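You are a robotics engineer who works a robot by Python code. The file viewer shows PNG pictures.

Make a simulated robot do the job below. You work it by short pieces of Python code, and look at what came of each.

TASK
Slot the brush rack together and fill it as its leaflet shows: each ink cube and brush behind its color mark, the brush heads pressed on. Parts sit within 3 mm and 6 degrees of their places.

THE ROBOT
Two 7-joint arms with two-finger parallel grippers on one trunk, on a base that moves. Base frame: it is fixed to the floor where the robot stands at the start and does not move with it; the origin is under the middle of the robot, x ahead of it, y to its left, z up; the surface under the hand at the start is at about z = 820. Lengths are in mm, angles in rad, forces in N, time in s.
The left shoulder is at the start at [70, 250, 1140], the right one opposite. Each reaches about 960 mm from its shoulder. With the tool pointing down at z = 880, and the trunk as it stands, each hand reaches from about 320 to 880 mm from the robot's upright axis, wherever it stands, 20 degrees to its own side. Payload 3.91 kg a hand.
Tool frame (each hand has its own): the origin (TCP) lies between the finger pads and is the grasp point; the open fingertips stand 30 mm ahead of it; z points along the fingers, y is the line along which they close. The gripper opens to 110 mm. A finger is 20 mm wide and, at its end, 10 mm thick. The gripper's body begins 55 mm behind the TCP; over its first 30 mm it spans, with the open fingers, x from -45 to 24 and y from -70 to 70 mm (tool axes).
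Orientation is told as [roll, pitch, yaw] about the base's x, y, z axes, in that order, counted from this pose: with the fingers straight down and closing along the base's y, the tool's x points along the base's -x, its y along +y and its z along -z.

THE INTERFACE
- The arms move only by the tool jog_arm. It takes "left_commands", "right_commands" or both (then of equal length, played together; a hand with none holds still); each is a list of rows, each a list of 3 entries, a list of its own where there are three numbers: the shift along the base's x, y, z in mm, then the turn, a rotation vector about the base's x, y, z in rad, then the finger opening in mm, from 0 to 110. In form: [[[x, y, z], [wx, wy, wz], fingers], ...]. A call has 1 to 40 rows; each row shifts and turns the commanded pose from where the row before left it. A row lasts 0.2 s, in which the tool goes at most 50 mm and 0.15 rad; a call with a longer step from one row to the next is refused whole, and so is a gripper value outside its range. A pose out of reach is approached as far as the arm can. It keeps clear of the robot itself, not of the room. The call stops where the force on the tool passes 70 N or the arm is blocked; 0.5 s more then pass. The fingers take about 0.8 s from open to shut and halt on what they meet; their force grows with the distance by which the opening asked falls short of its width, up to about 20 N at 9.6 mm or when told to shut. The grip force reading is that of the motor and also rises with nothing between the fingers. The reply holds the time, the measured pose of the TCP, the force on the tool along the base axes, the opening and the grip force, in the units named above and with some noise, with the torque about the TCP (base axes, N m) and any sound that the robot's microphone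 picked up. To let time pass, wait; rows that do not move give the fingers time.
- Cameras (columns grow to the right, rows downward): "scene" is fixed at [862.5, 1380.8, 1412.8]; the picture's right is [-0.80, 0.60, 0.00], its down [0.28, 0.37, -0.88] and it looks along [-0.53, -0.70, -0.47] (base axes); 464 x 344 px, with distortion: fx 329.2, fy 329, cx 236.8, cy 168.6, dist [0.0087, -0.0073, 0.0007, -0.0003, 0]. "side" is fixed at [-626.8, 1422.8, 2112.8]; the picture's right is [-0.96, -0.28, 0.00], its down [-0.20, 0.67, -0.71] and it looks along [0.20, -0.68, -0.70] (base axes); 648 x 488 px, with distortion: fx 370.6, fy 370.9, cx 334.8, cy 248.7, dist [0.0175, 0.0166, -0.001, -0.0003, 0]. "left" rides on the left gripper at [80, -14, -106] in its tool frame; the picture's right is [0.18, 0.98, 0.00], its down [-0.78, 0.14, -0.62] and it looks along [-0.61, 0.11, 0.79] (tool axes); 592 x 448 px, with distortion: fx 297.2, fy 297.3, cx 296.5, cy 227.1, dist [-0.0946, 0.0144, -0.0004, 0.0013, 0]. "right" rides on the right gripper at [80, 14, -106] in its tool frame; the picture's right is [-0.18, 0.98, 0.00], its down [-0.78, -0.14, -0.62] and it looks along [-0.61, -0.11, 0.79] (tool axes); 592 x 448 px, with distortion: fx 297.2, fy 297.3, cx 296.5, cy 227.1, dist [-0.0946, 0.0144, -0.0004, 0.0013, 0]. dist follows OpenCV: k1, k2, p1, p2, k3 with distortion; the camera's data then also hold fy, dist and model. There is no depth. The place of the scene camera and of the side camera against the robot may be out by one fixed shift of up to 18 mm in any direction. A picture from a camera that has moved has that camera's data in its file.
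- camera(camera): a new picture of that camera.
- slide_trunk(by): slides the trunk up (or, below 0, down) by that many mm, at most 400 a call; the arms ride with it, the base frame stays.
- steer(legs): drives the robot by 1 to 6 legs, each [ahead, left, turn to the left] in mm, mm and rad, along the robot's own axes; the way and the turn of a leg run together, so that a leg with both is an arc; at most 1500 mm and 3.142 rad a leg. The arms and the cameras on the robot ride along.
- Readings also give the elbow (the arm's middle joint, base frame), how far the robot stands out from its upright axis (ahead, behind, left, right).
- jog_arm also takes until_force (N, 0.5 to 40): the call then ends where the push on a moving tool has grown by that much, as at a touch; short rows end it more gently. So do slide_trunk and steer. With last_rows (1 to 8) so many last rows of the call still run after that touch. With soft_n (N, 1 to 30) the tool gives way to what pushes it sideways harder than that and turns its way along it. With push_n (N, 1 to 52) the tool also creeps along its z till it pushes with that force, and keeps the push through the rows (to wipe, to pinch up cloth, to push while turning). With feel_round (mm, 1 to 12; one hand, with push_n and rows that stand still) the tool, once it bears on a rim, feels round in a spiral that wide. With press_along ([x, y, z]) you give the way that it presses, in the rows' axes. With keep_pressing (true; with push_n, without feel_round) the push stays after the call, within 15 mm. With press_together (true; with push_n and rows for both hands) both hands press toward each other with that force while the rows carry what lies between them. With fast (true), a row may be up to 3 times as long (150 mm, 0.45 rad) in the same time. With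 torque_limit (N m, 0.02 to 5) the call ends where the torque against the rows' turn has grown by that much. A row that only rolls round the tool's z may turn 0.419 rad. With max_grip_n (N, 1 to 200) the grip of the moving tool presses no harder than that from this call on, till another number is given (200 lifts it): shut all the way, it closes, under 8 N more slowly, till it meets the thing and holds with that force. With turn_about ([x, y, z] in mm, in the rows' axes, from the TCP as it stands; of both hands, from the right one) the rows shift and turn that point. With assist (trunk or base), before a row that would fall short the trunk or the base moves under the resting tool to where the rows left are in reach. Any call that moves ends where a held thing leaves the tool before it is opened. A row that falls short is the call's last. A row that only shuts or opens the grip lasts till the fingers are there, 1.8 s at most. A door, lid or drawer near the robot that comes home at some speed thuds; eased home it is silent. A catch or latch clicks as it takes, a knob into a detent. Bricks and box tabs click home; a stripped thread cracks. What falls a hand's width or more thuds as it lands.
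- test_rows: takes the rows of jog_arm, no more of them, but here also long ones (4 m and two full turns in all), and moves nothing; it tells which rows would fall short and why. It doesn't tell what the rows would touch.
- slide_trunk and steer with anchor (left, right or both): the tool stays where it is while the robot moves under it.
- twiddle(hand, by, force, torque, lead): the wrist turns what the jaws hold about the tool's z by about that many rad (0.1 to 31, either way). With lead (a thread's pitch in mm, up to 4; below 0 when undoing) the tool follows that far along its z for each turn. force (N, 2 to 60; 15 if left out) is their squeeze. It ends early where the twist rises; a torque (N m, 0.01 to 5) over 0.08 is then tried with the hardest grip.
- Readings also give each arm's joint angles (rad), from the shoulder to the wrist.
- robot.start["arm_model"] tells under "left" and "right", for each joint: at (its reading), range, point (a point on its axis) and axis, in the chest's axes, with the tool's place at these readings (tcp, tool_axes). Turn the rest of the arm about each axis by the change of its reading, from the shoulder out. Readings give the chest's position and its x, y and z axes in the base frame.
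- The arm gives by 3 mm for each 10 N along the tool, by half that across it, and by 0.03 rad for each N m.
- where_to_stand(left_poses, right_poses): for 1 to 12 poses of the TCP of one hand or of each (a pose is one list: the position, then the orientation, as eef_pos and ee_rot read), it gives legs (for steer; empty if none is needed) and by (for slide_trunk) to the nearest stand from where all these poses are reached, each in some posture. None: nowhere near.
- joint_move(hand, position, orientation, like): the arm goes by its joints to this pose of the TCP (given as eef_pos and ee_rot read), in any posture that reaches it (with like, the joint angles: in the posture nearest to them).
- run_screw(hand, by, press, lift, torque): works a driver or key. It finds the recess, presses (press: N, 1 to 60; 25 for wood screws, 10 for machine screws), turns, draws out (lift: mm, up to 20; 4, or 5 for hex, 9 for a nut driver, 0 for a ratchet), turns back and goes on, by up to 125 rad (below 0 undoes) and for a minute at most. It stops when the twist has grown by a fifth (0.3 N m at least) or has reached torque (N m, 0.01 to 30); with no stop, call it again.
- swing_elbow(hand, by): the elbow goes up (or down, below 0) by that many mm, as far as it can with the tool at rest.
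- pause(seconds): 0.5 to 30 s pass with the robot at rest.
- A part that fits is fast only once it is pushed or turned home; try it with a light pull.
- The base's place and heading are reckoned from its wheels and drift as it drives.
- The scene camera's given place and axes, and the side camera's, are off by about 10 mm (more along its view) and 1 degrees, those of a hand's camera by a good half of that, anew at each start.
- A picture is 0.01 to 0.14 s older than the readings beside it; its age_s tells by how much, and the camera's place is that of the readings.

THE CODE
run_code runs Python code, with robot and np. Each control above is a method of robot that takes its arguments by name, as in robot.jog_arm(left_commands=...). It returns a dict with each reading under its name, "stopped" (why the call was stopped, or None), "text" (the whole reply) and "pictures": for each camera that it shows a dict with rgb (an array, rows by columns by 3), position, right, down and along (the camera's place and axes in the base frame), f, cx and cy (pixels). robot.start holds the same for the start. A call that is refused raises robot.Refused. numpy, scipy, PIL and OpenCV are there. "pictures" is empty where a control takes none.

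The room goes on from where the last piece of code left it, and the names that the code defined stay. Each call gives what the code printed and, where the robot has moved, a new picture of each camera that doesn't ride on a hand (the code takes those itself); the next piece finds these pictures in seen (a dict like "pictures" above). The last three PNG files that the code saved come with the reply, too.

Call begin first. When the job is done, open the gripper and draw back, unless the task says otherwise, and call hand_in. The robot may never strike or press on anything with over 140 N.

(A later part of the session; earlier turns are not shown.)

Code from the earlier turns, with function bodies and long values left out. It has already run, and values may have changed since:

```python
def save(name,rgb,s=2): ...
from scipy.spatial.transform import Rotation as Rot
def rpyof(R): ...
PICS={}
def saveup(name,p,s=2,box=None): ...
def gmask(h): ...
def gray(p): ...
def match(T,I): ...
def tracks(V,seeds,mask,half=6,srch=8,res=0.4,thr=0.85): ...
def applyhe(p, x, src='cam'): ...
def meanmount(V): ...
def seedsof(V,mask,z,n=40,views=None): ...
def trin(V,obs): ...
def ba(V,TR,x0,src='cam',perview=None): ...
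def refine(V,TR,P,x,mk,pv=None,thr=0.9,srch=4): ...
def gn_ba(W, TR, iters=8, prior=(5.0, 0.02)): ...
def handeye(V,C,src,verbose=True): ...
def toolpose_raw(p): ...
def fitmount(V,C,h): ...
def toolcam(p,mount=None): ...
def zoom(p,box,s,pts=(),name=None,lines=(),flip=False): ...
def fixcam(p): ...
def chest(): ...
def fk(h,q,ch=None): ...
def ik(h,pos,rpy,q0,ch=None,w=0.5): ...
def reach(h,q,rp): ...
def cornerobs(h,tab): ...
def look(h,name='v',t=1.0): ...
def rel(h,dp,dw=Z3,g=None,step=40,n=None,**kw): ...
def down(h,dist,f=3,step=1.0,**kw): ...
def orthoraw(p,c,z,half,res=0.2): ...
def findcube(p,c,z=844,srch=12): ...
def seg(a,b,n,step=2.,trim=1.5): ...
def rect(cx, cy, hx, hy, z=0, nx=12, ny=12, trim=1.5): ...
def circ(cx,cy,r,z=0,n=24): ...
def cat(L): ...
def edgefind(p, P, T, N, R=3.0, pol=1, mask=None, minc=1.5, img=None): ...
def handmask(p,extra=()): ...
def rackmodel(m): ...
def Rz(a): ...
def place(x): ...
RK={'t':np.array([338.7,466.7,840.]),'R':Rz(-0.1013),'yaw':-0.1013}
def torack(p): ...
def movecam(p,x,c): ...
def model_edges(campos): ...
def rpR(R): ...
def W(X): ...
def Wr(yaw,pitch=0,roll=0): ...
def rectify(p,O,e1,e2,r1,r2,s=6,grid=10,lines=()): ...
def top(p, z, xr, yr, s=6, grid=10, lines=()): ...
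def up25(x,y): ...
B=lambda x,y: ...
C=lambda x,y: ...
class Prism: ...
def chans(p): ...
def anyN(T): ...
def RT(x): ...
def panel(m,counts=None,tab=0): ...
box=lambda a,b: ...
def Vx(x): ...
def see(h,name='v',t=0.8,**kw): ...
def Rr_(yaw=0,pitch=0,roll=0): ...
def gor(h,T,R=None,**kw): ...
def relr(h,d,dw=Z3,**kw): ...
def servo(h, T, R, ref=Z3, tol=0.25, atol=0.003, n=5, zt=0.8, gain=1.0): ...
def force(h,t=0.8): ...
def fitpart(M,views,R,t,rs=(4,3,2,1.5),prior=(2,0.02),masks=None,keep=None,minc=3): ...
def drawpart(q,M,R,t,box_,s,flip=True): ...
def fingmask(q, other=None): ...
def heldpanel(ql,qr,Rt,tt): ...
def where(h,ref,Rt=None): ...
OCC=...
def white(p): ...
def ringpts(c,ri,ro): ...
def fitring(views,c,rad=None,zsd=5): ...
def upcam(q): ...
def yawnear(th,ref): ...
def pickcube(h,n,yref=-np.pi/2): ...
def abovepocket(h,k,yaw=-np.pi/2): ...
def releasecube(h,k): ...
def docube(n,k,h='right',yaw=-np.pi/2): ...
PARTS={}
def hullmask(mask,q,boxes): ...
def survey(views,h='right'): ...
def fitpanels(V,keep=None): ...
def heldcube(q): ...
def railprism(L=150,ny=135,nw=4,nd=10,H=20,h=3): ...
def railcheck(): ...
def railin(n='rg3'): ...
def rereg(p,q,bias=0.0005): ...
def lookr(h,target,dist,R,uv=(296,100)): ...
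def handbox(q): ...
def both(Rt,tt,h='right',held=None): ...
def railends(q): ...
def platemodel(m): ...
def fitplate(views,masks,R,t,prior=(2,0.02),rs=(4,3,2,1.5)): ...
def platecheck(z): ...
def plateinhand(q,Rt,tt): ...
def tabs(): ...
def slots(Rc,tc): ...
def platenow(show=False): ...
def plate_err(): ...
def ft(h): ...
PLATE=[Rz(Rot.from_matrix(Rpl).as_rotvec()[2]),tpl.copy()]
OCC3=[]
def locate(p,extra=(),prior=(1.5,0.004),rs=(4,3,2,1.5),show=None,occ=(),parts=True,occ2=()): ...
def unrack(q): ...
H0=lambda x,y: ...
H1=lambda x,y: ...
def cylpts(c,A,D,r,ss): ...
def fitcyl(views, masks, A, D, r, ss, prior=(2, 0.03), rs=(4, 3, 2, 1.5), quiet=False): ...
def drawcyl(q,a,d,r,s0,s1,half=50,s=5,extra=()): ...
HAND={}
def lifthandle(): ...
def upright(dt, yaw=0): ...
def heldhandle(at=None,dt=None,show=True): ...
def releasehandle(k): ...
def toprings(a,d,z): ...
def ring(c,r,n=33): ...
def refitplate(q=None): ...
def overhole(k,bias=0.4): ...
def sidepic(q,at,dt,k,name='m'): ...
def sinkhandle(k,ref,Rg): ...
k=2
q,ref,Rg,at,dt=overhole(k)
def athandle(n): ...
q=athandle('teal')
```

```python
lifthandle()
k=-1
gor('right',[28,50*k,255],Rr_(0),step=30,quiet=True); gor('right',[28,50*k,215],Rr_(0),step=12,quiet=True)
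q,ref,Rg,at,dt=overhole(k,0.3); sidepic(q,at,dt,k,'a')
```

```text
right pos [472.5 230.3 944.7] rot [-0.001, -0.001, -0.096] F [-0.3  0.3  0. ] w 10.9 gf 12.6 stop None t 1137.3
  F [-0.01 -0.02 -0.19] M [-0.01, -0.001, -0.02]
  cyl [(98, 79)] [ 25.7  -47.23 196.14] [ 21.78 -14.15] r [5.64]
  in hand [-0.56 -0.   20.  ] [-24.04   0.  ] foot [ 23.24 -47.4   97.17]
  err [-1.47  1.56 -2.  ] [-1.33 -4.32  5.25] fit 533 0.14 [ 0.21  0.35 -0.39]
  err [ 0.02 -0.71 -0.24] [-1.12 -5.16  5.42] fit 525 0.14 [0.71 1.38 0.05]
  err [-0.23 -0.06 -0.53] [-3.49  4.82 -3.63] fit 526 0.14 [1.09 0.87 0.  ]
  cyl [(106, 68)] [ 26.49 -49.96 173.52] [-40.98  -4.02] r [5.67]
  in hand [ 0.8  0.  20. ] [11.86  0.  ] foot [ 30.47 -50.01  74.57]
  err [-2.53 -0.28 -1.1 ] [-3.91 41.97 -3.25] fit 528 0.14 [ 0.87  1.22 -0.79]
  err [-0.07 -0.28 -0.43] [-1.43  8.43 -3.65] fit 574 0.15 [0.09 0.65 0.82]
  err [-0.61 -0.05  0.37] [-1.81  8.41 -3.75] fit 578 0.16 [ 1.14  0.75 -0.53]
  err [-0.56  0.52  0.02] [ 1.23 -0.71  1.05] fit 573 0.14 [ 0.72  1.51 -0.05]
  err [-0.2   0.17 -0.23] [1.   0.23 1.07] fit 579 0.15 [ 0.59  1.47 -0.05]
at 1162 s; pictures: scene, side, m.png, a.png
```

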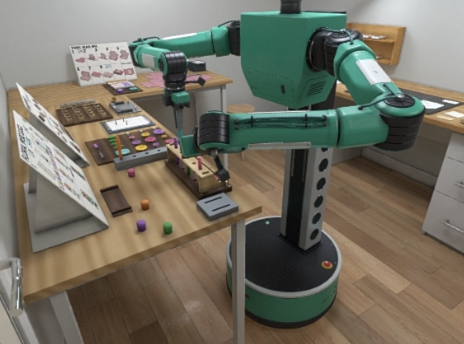

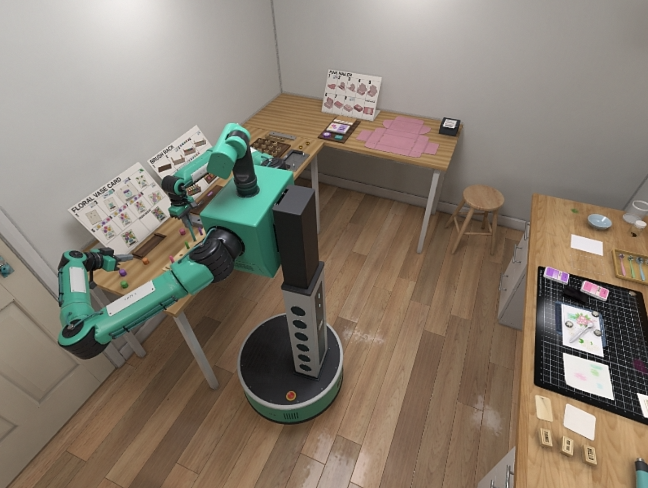

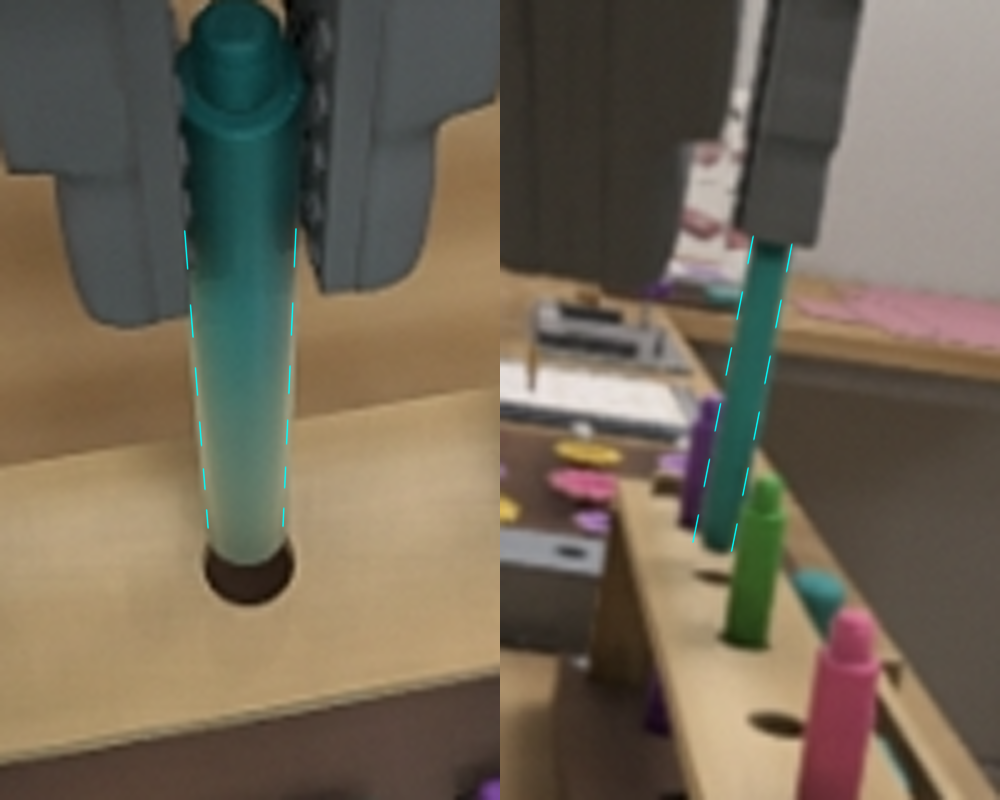

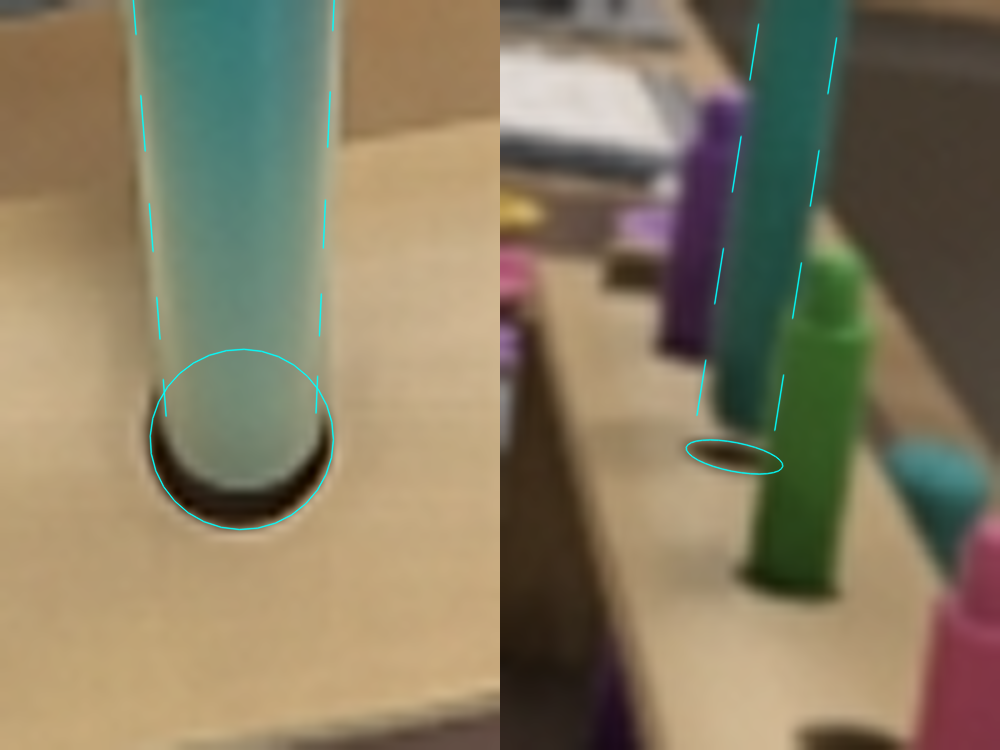

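```python
relr('right',[0,0,55],step=12,quiet=True)
at,dt,q=heldhandle(); at,dt,q=heldhandle(at,dt)
```

```text
cyl [(60, 55)] [ 28.96 -50.57 224.8 ] [20.11  1.96] r [5.53]
  in hand [-0.02  0.   20.  ] [-8.79  0.  ] foot [ 27.03 -50.47 125.82]
  cyl [(60, 57)] [ 28.95 -50.51 224.77] [20.04  3.11] r [5.54]
  in hand [ 0.04  0.   20.  ] [-8.1  0. ] foot [ 27.03 -50.46 125.78]
at 1165 s; pictures: scene, side, m.png
```

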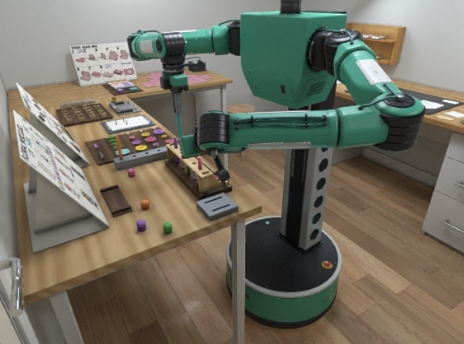

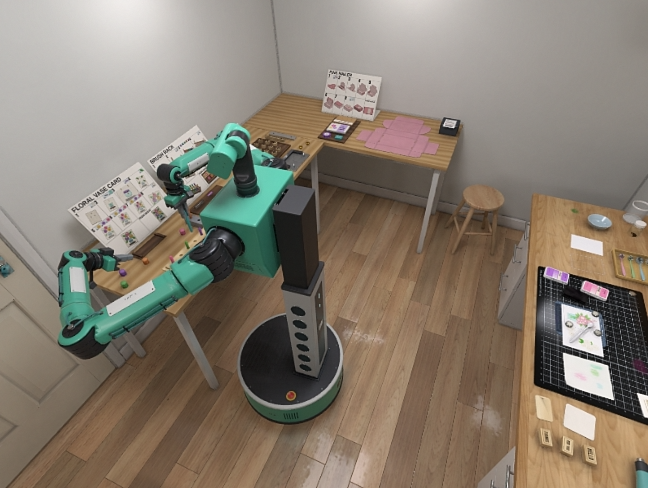

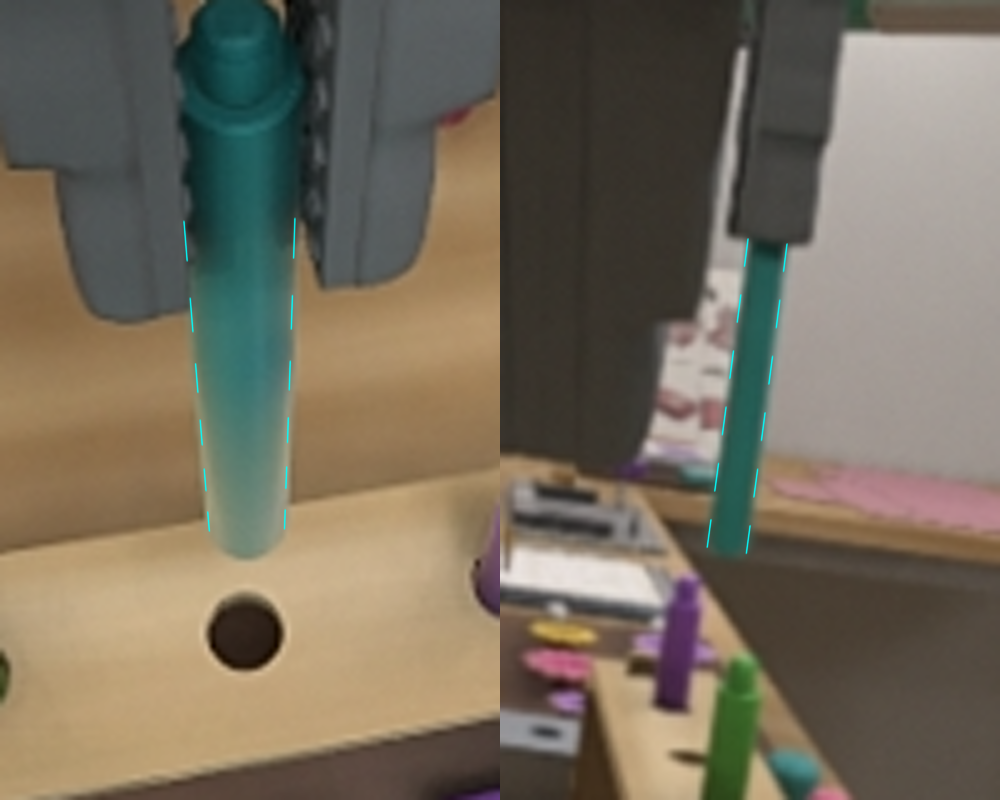

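```python
def overhole2(k,at,dt,bias=0.3):
    Hk=np.array([PLATE[1][0]+bias,50*k-0.05,0]); ref=at-99*dt; Rg=upright(dt); q=see('right')
    e=Hk+[0,0,76]-(q['T']+q['R']@ref); w=Rot.from_matrix(Rg@q['R'].T).as_rotvec(); r=relr('right',e-np.cross(w,q['R']@ref),w,step=5,until_force=3,quiet=True); assert not r['stopped']
    servo('right',Hk+[0,0,74],Rg,ref,tol=0.6,atol=0.006,n=3,gain=0.7,zt=2.5)
    relr('right',[0,0,-3],step=1,until_force=3,quiet=True)
    q=servo('right',Hk+[0,0,70.5],Rg,ref,tol=0.35,atol=0.006,n=5,gain=0.7,zt=1.5)
    return q,ref,Rg
q,ref,Rg=overhole2(k,at,dt); sidepic(q,at,dt,k,'a')
```

```text
err [ 0.71  0.93 -1.48] [ 5.05 -2.46  0.74] fit 571 0.14 [ 1.    1.29 -0.09]
  err [-0.11  0.53 -0.68] [-1.8   1.35  0.73] fit 551 0.14 [1.04 1.31 0.57]
  err [-0.2   0.16 -1.01] [-1.82  0.57  0.8 ] fit 548 0.15 [0.25 0.92 0.3 ]
at 1172 s; pictures: scene, side, a.png
```

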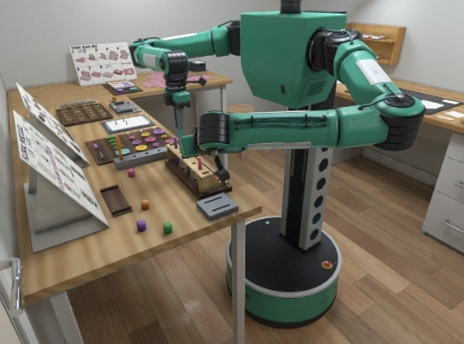

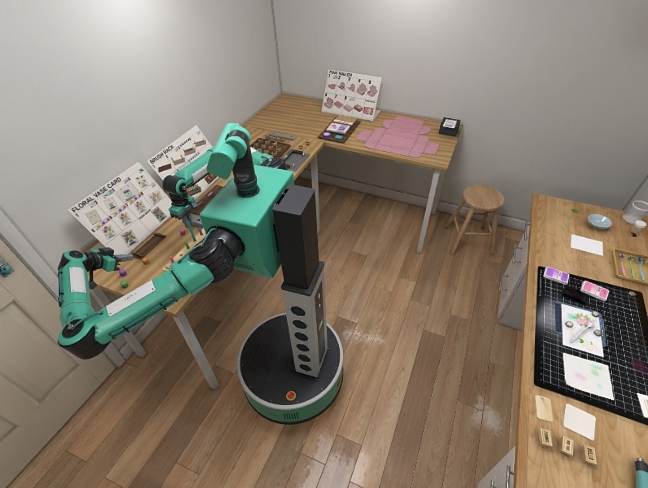

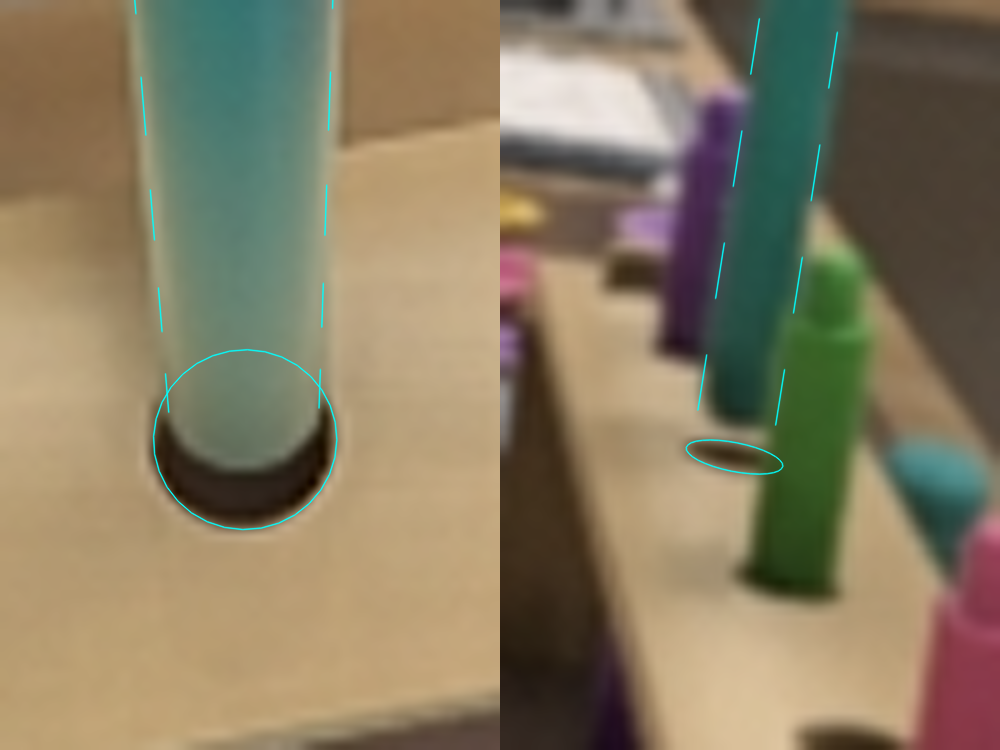

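```python
q,X=sinkhandle(k,ref,Rg); saveup('a',PICS['v'],2)
```

```text
ref at [ 28.18 -50.31  59.49] tilt [ 1.74  0.59 -0.79] F [ 0.14 -0.18 -0.2 ] 545 0.13
  ref at [ 28.52 -50.43  33.87] tilt [ 1.44 -1.3  -0.85] F [-0.07  0.12 -0.2 ] 503 0.18
  ref at [ 28.67 -49.59   8.73] tilt [ 2.2  -1.86 -0.27] F [ 0.15 -0.01 -0.13] 455 0.17
right pos [362.3 416.3 945.5] rot [0.004, -0.012, -0.102] F [0.  0.2 0.5] w 10.8 gf 12.7 stop stopped in row 25 (right hand): the force on the tool changed by as much as was asked; the commanded pose now lies on the row's line, as far along as the tool got t 1186.6
  F [ 0.18 -0.07  0.18] M [-0.018, -0.022, 0.0]
  ref at [ 27.8  -50.35 -13.57] tilt [ 2.54 -0.87 -0.23] F [ 0.08 -0.08 -0.17] 447 0.18
at 1188 s; pictures: scene, side, a.png
```

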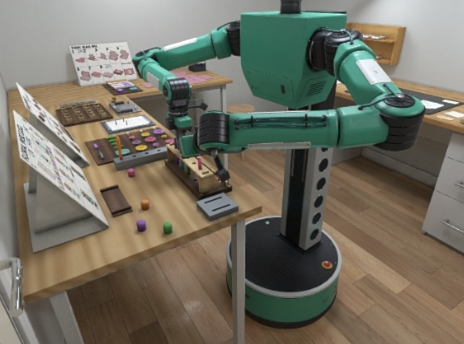

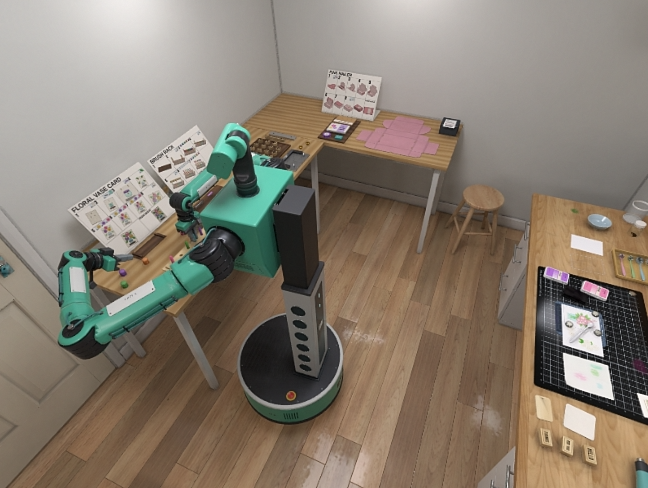

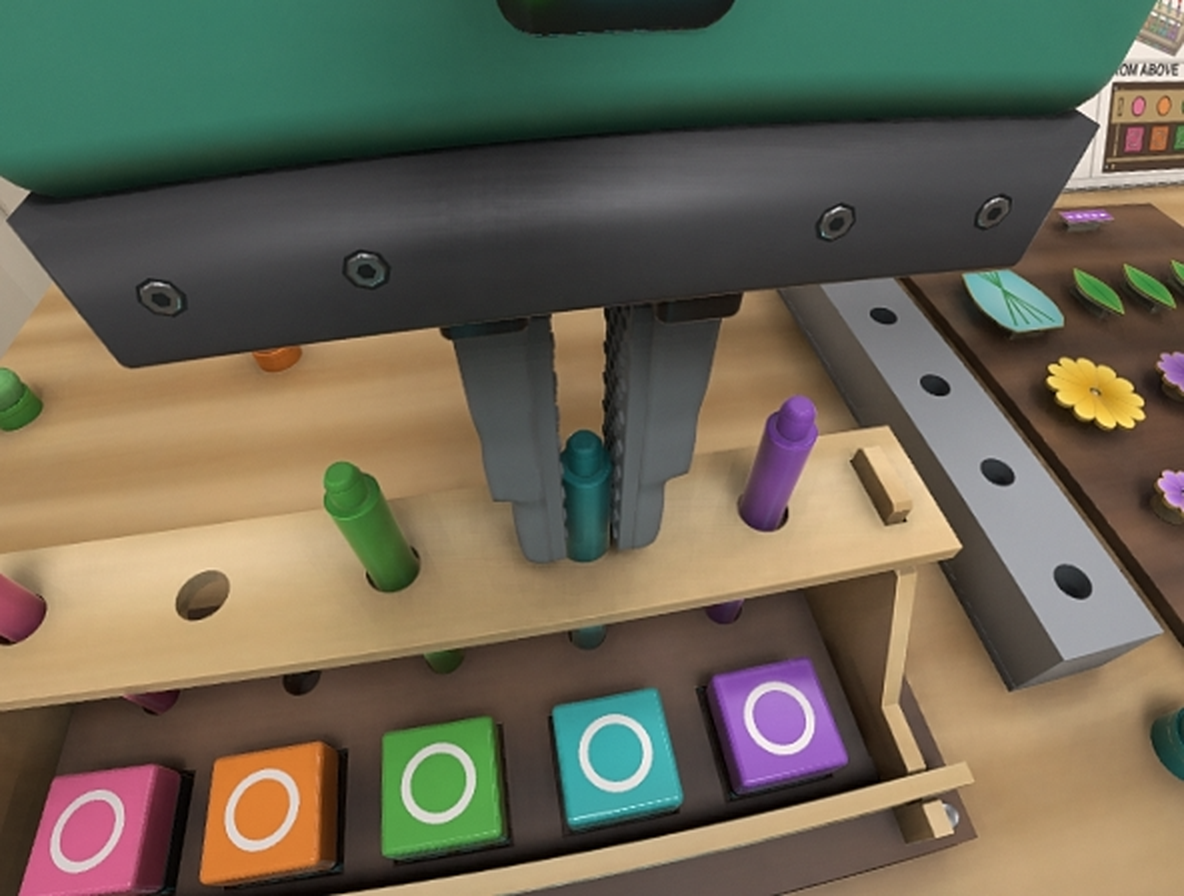

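```python
releasehandle(k); see('right'); refitplate()
print(reach('right',W([206,-225,255]),rpyof(RK['R']@Rr_(0))))
q=athandle('orange'); saveup('a',PICS['v'],2)
```

```text
F [ 0.15  0.13 -0.14] M [-0.002, 0.02, -0.01]
  plate fit [(150, 133)] dx [-0.02  0.23  0.08] dw [ 0.17  0.5  -0.06] sd [0.04 0.06 0.06 0.69 0.97 0.47]
  plate [27.73  0.07 65.98] [-0.51  2.26 -1.2 ]
True
  cyl [(70, 56)] [ 204.97 -226.49   87.01] [ 4.32 -1.53] r [5.96]
  off [-1.14 -0.41 -3.28]
  cyl [(70, 51)] [ 205.04 -226.46   87.01] [ 4.85 -1.35] r [5.96]
  off [-0.3   0.49  0.14]
at 1204 s; pictures: scene, side, a.png
```

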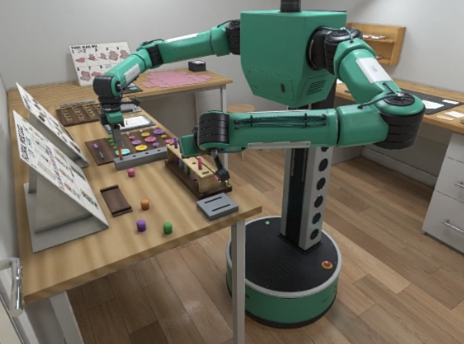

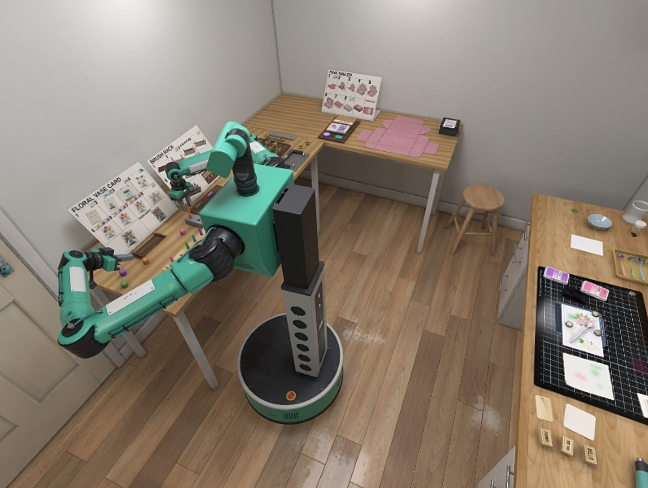

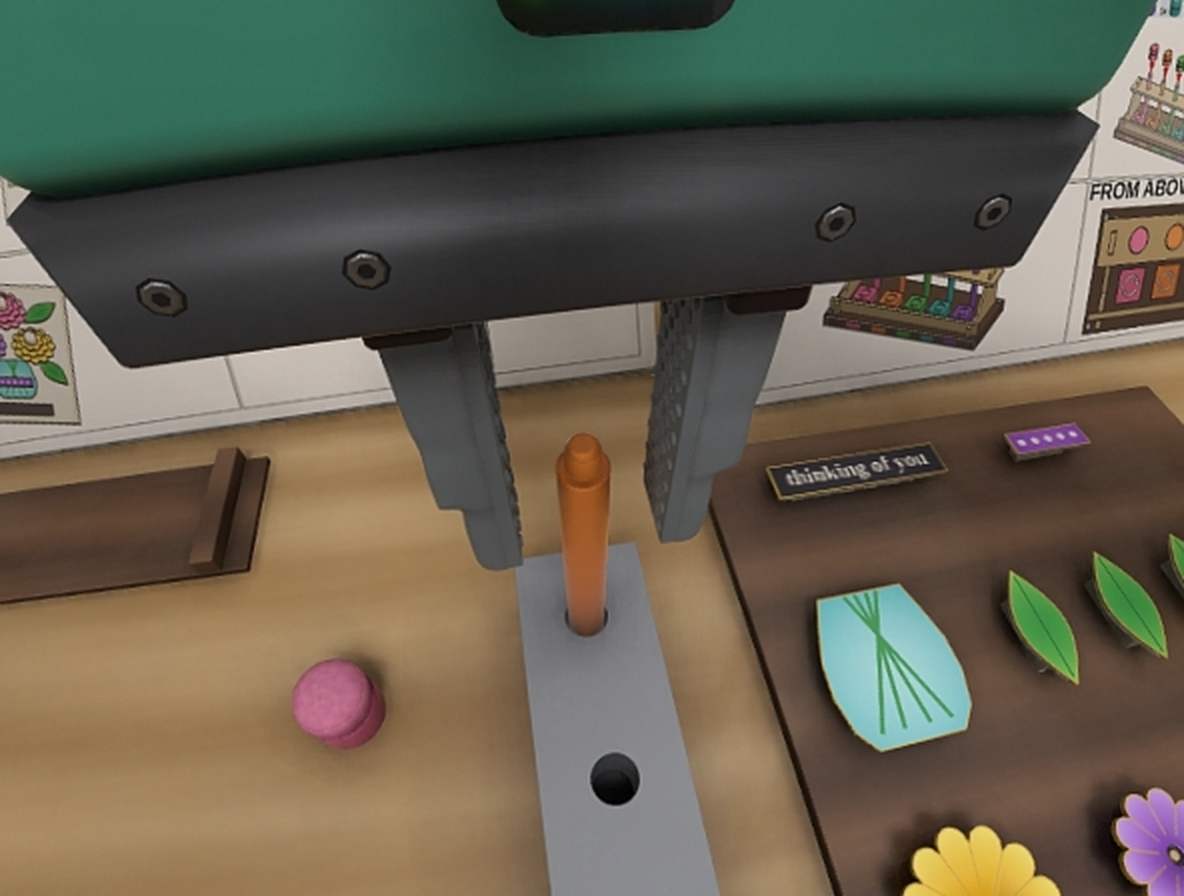

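```python
lifthandle()
k=1
gor('right',[28,-50,258],Rr_(0),step=30,quiet=True); gor('right',[28,50*k,250],Rr_(0),step=20,quiet=True)
at,dt,q=heldhandle(); at,dt,q=heldhandle(at,dt)
assert abs(at[0])<5 and abs(dt[0])<0.05
q,ref,Rg=overhole2(k,at,dt); sidepic(q,at,dt,k,'a')
```

```text
right pos [523.2 224.6 944.2] rot [0.005, 0.004, -0.099] F [ 0.3 -1.  -0.7] w 10.8 gf 12.7 stop None t 1206.1
  F [ 0.03 -0.2   0.11] M [-0.005, 0.05, 0.02]
  cyl [(108, 92)] [ 27.57  51.08 230.81] [0.56 0.44] r [5.55]
  in hand [ 0. -0. 20.] [-1.5  0. ] foot [ 27.46  50.84 131.81]
  cyl [(108, 91)] [ 27.53  51.   230.84] [0.97 0.85] r [5.56]
  in hand [ 0.04 -0.   20.  ] [-1.78  0.  ] foot [ 27.4   50.76 131.84]
  err [ 0.27  0.7  -0.86] [ 2.51 -5.77  0.09] fit 639 0.13 [0.65 0.32 0.41]
  err [ 0.71 -0.12 -0.06] [ 2.42 -5.31 -0.  ] fit 647 0.13 [ 0.77  0.86 -0.12]
  err [ 0.48 -0.05 -0.22] [-4.   -0.75  0.1 ] fit 646 0.12 [ 0.31  0.71 -0.33]
  err [ 0.03  0.5  -0.81] [-3.73 -0.66  0.12] fit 647 0.12 [0.34 1.75 0.32]
  err [-0.1  -0.66 -0.24] [-4.13 -0.98  0.17] fit 640 0.11 [0.06 0.99 0.14]
  err [-0.07 -0.72 -0.25] [-3.98 -0.73  0.08] fit 642 0.11 [-0.01  1.06  0.15]
  err [0.32 0.75 0.38] [9.64 0.11 0.07] fit 632 0.14 [-0.34  0.44 -0.18]
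  err [0.62 0.39 0.21] [-1.52 -3.99  0.05] fit 648 0.14 [ 0.46  1.16 -0.65]
  err [0.61 0.39 0.18] [-1.64 -3.97  0.01] fit 640 0.14 [ 0.46  1.15 -0.68]
at 1234 s; pictures: scene, side, m.png, a.png
```

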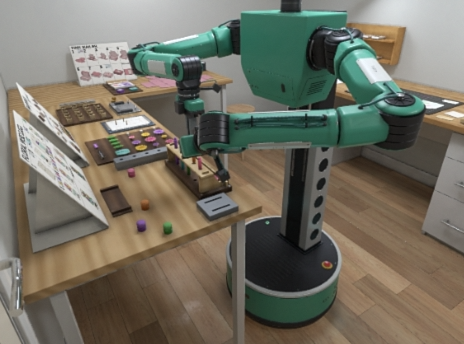

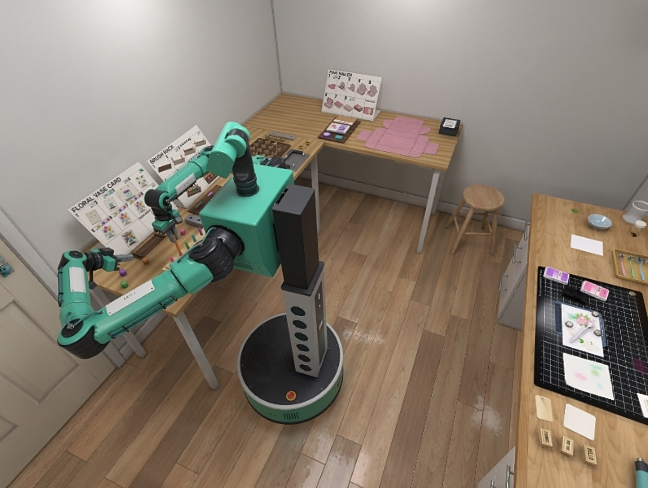

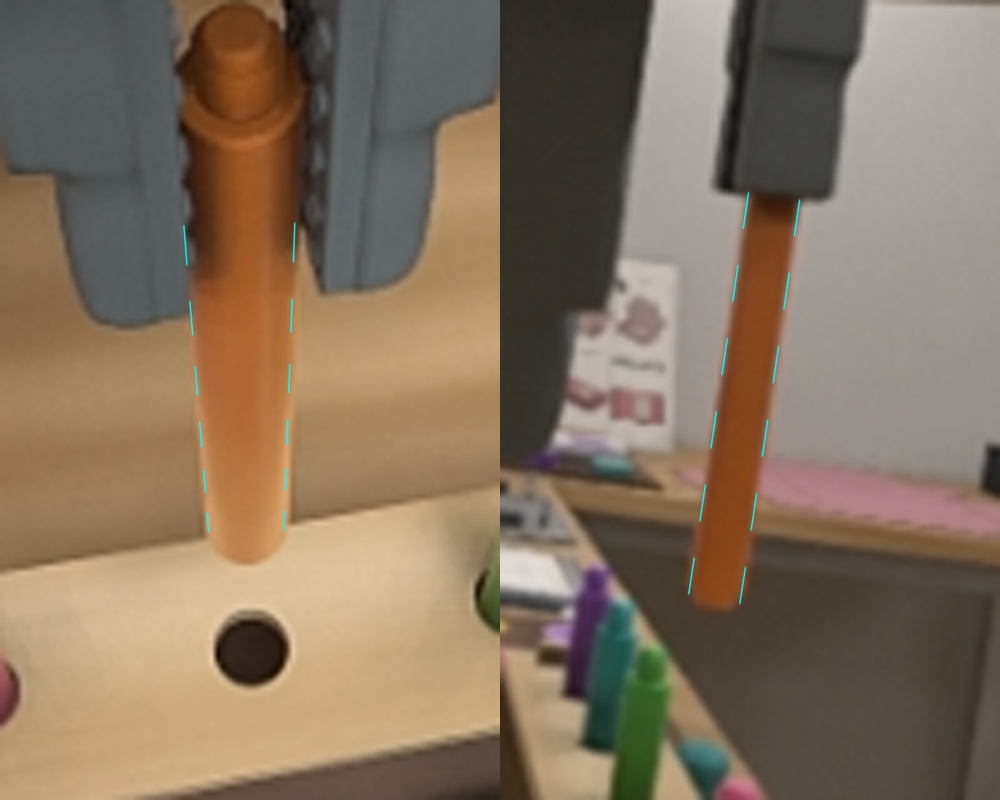

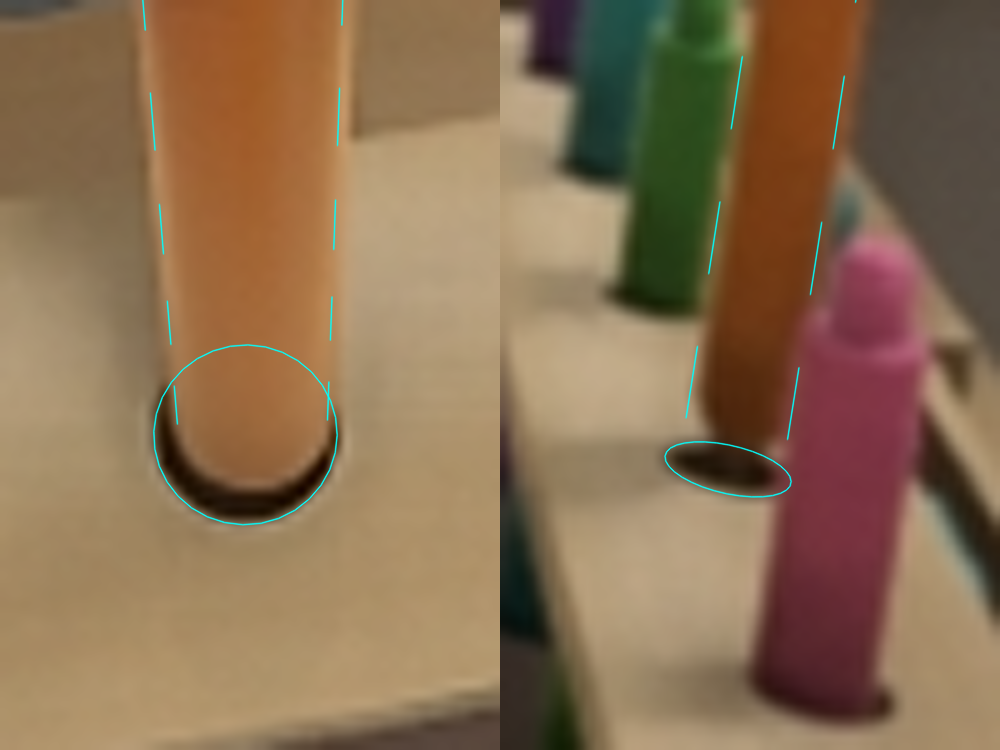

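```python
at=at+[1.0,0,0]; ref=at-99*dt
relr('right',[1.2,0.4,0],step=0.6,quiet=True)
q=servo('right',[27.9,50,70.5],Rg,ref,tol=0.4,atol=0.008,n=3,gain=0.7,zt=1.5); sidepic(q,at,dt,k,'a')
```

```text
err [-1.17  0.85 -0.06] [ 4.36  3.14 -0.33] fit 622 0.13 [-0.55  0.97 -0.22]
  err [ 0.1  -0.41  0.74] [ 3.92  3.39 -0.31] fit 632 0.12 [ 0.63  0.45 -0.11]
  err [ 0.08  0.22 -0.42] [ 3.85  3.51 -0.29] fit 639 0.13 [ 0.54  1.14 -0.22]
at 1239 s; pictures: scene, side, a.png
```

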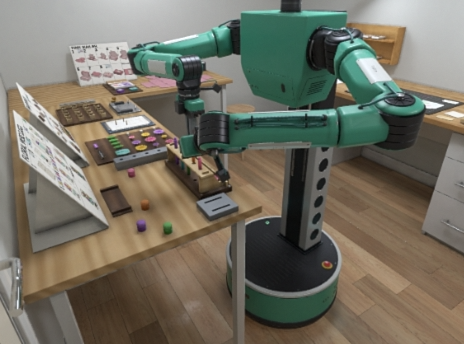

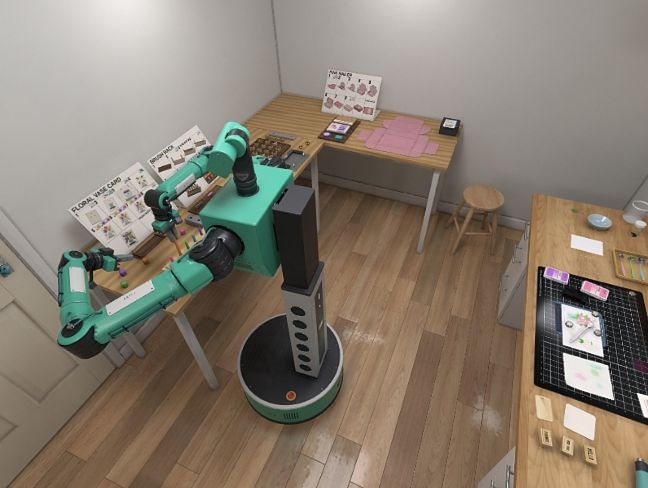

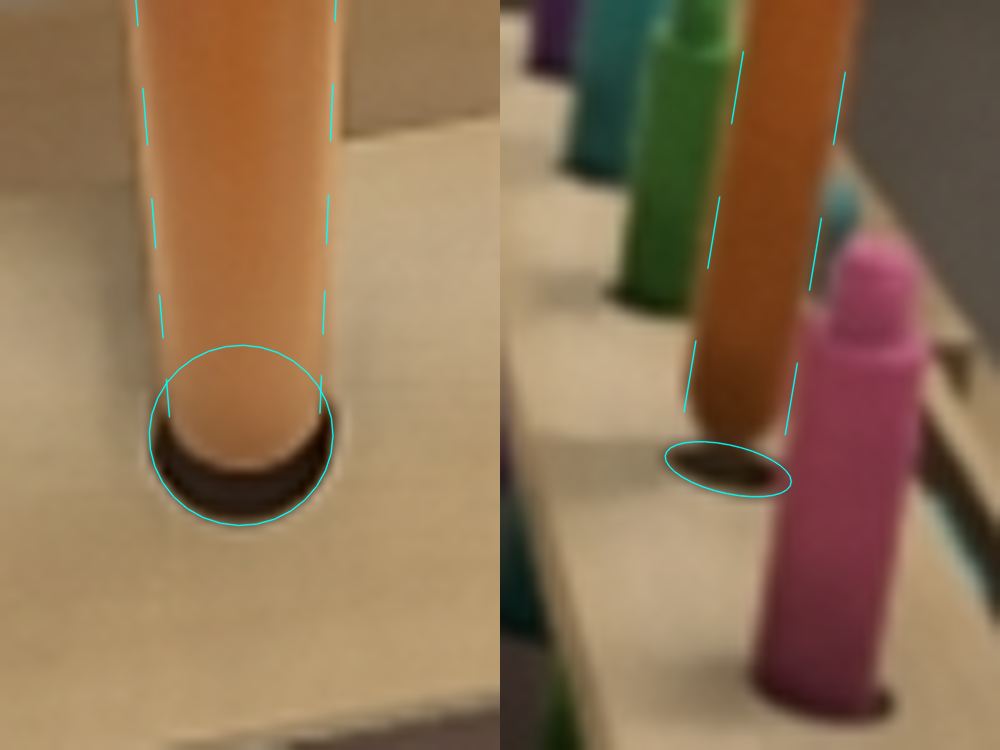

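```python
q,X=sinkhandle(k,ref,Rg); saveup('a',PICS['v'],2)
```

```text
ref at [28.31 49.75 59.08] tilt [-4.   -2.84  0.5 ] F [-0.   -0.4  -0.12] 626 0.13
  ref at [26.9  50.02 33.67] tilt [-3.58 -2.32  0.31] F [ 0.32  0.03 -0.1 ] 609 0.16
  ref at [27.51 49.89  7.89] tilt [-4.2  -1.71  0.27] F [-0.11 -0.18  0.11] 561 0.17
right pos [373.9 518.4 945.2] rot [-0.002, -0.008, -0.102] F [-0.4  0.4  0.2] w 10.8 gf 12.9 stop stopped in row 24 (right hand): the force on the tool changed by as much as was asked; the commanded pose now lies on the row's line, as far along as the tool got t 1252.9
  F [-0.17 -0.05 -0.18] M [-0.031, 0.007, 0.01]
  ref at [ 27.41  50.32 -13.69] tilt [-3.72 -1.31  0.02] F [-0.1  -0.21 -0.22] 493 0.19
at 1255 s; pictures: scene, side, a.png
```

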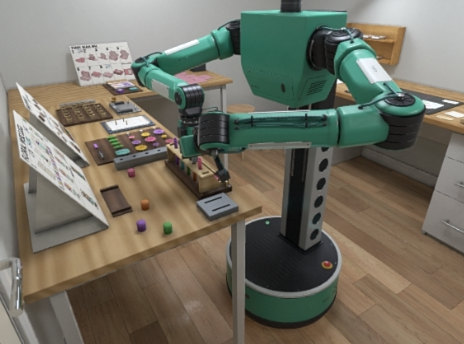

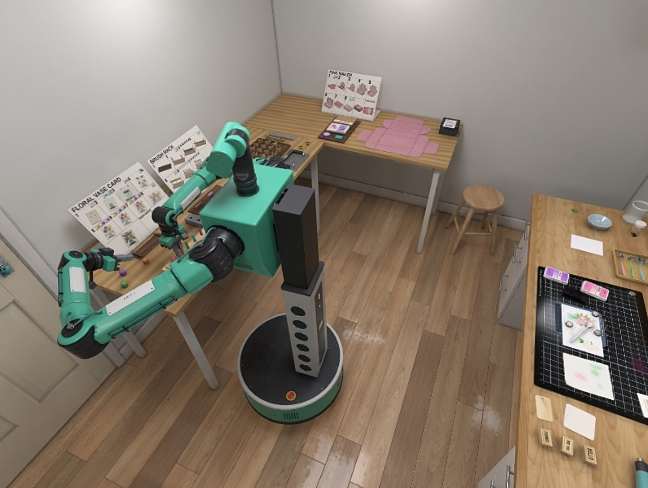

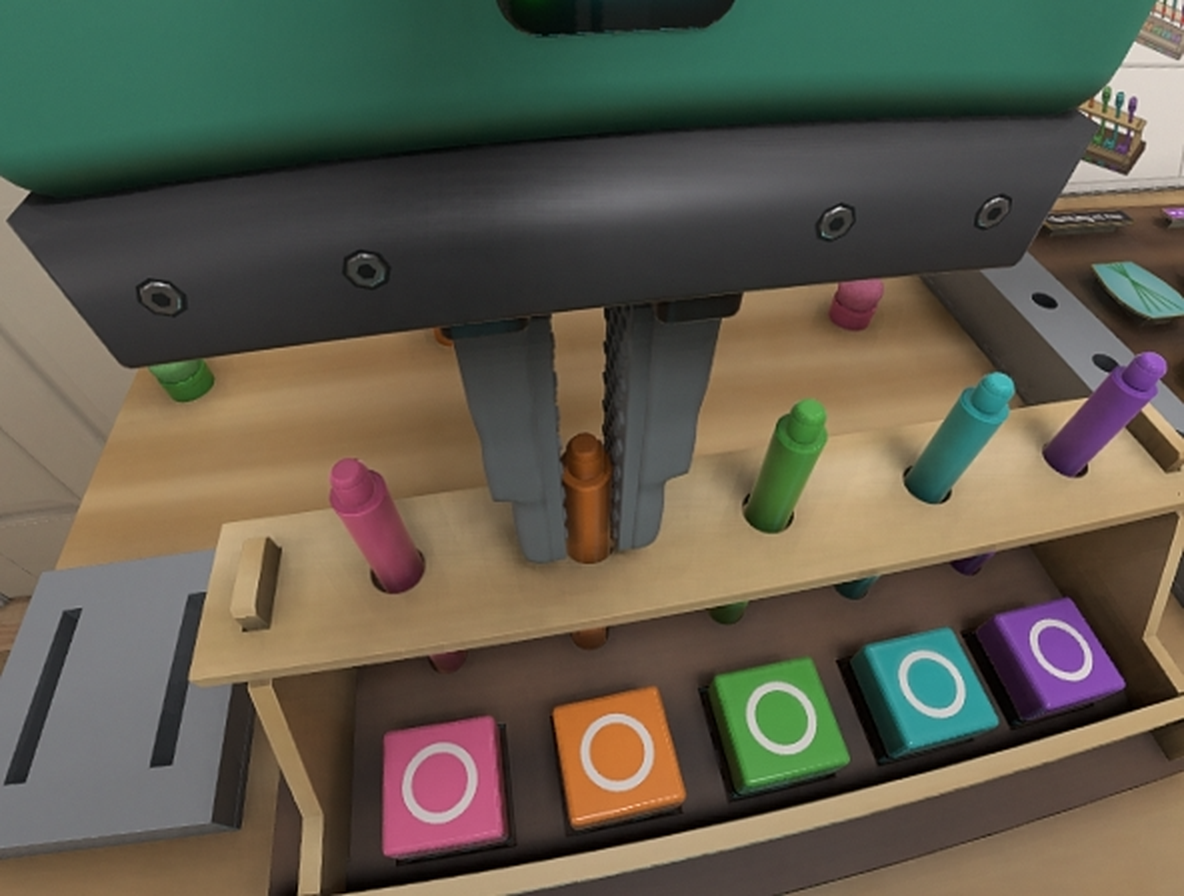

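```python
releasehandle(k)
V=[]
for T,R in [([28,50,200],Rr_(0)),([50,-20,215],Rr_(0,-0.25)),([30,-90,200],Rr_(0.5)),([40,-20,200],Rr_(-0.6))]:
    if not reach('right',W(T),rpyof(RK['R']@R)): continue
    gor('right',T,R,quiet=True); V.append(see('right')); print(V[-1]['fit'])
V.append(see('left',name='o',t=0,occ2=handbox(V[-1])))
save('a',np.vstack([np.hstack([v['rgb'][::-1,::-1] for v in V[:2]]),np.hstack([v['rgb'][::-1,::-1] for v in V[2:4]])]),1.3)
```

```text
F [-0.05 -0.13 -0.07] M [-0.029, -0.013, -0.03]
{'n': 673, 'good': 637, 'med': 0.13, 'dx': array([ 0.43,  0.56, -0.48]), 'dw': array([0.41, 5.45, 3.26]), 'sd': array([0.24, 0.14, 0.11])}
{'n': 71, 'good': 71, 'med': 0.05, 'dx': array([-0.64,  0.53, -1.17]), 'dw': array([0.39, 0.36, 0.42]), 'sd': array([0.47, 0.71, 0.15])}
{'n': 702, 'good': 676, 'med': 0.1, 'dx': array([ 1.27,  1.96, -0.1 ]), 'dw': array([1.7 , 5.48, 2.1 ]), 'sd': array([0.25, 0.12, 0.15])}
{'n': 424, 'good': 415, 'med': 0.13, 'dx': array([ 0.95, -0.14, -0.22]), 'dw': array([1.44, 7.13, 3.51]), 'sd': array([0.24, 0.21, 0.2 ])}
at 1270 s; pictures: scene, side, a.png
```

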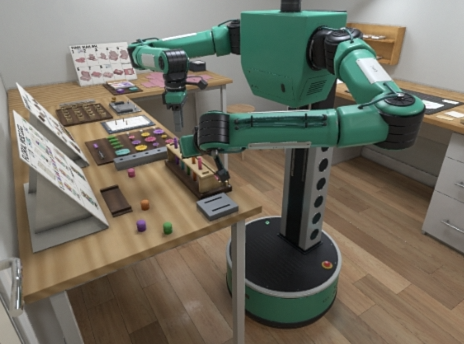

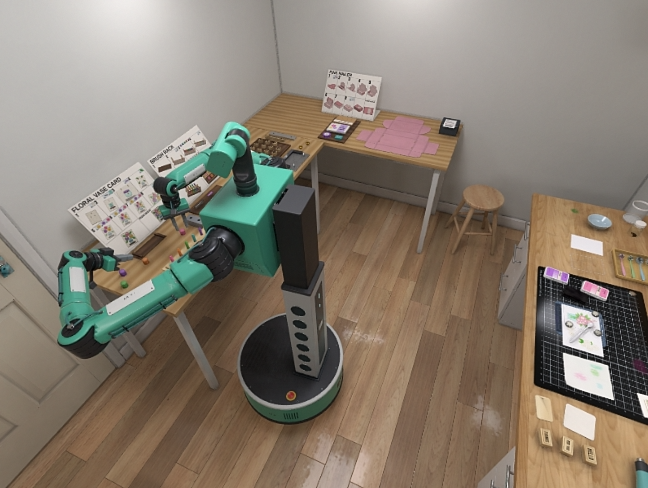

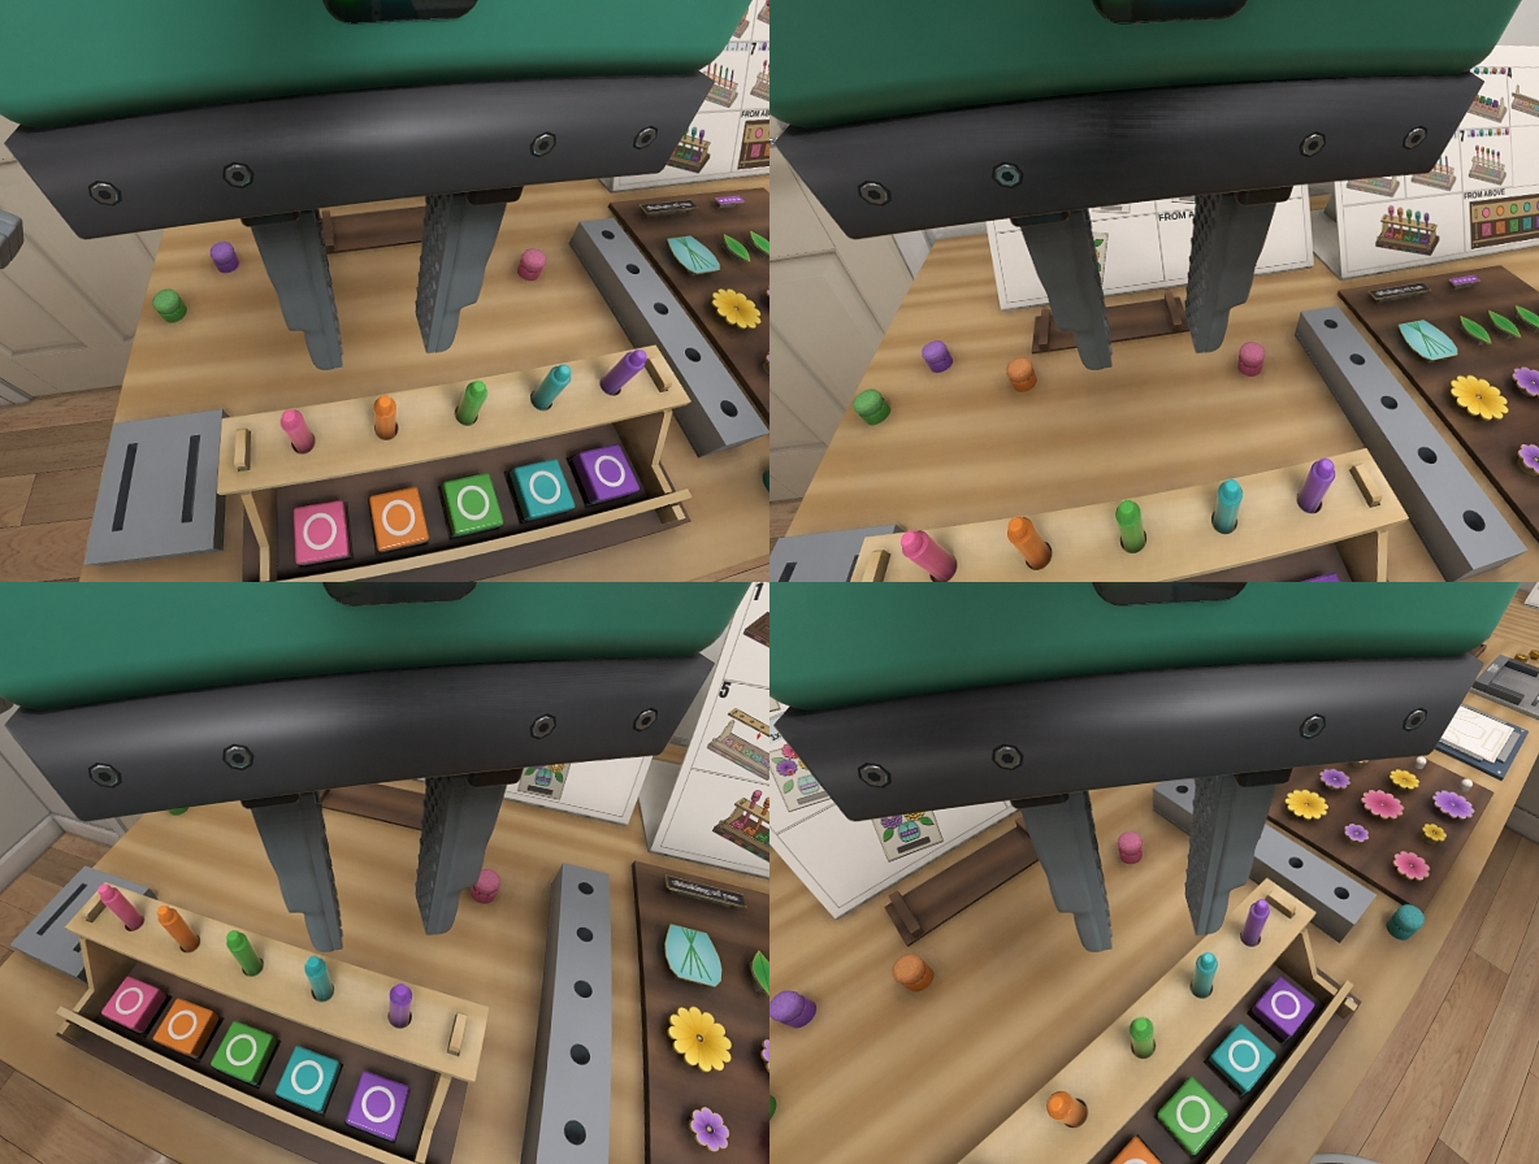

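```python
Vb=[locate(v if 0 else p_,occ=OCC,parts=False) for v,p_ in []]
Vb=[locate(unrack(v),occ=OCC,parts=False,prior=(1.5,0.005)) for v in (V[0],V[2],V[3])]
for v in Vb: print(v['fit'])
Rc,tc=fitplate(Vb,[hullmask(handmask(v),v,OCC3) for v in Vb],*PLATE,prior=(2,2,0.5,0.003,0.01,0.01)); print(tc,Rot.from_matrix(Rc).as_rotvec()*1000)
PLATE[0],PLATE[1]=Rc,tc
old={k_:v[2].copy() for k_,v in PARTS.items()}
fitpanels(Vb)
```

```text
{'n': 357, 'good': 356, 'med': 0.06, 'dx': array([-0.95,  0.67, -0.14]), 'dw': array([-0.24, -1.74,  2.17]), 'sd': array([0.43, 0.16, 0.16])}
{'n': 364, 'good': 363, 'med': 0.06, 'dx': array([0.12, 1.91, 0.19]), 'dw': array([ 1.91, -0.08,  1.58]), 'sd': array([0.38, 0.17, 0.21])}
{'n': 218, 'good': 218, 'med': 0.06, 'dx': array([ 0.17,  0.31, -0.27]), 'dw': array([-1.3 ,  3.62,  2.91]), 'sd': array([0.43, 0.35, 0.38])}
  plate fit [(147, 96), (150, 113), (101, 45)] dx [-0.87 -0.16  0.2 ] dw [  1.32 -44.15   1.84] sd [0.03 0.08 0.07 0.92 3.72 0.39]
[26.86 -0.09 66.19] [  0.83 -41.89   0.63]
  part fit [(102, 91), (63, 63), (100, 85)] dx [-0.15  0.17  0.49] dw [-4.57 -0.27 -3.62] sd [0.06 0.17 0.1  3.53 1.45 3.71]
  part fit [(62, 62), (102, 94), (0, 0)] dx [-0.19  0.23  0.37] dw [2.99 0.93 2.65] sd [0.06 0.21 0.12 4.35 1.58 5.02]
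at 1270 s; pictures: none, as the robot has not moved
```

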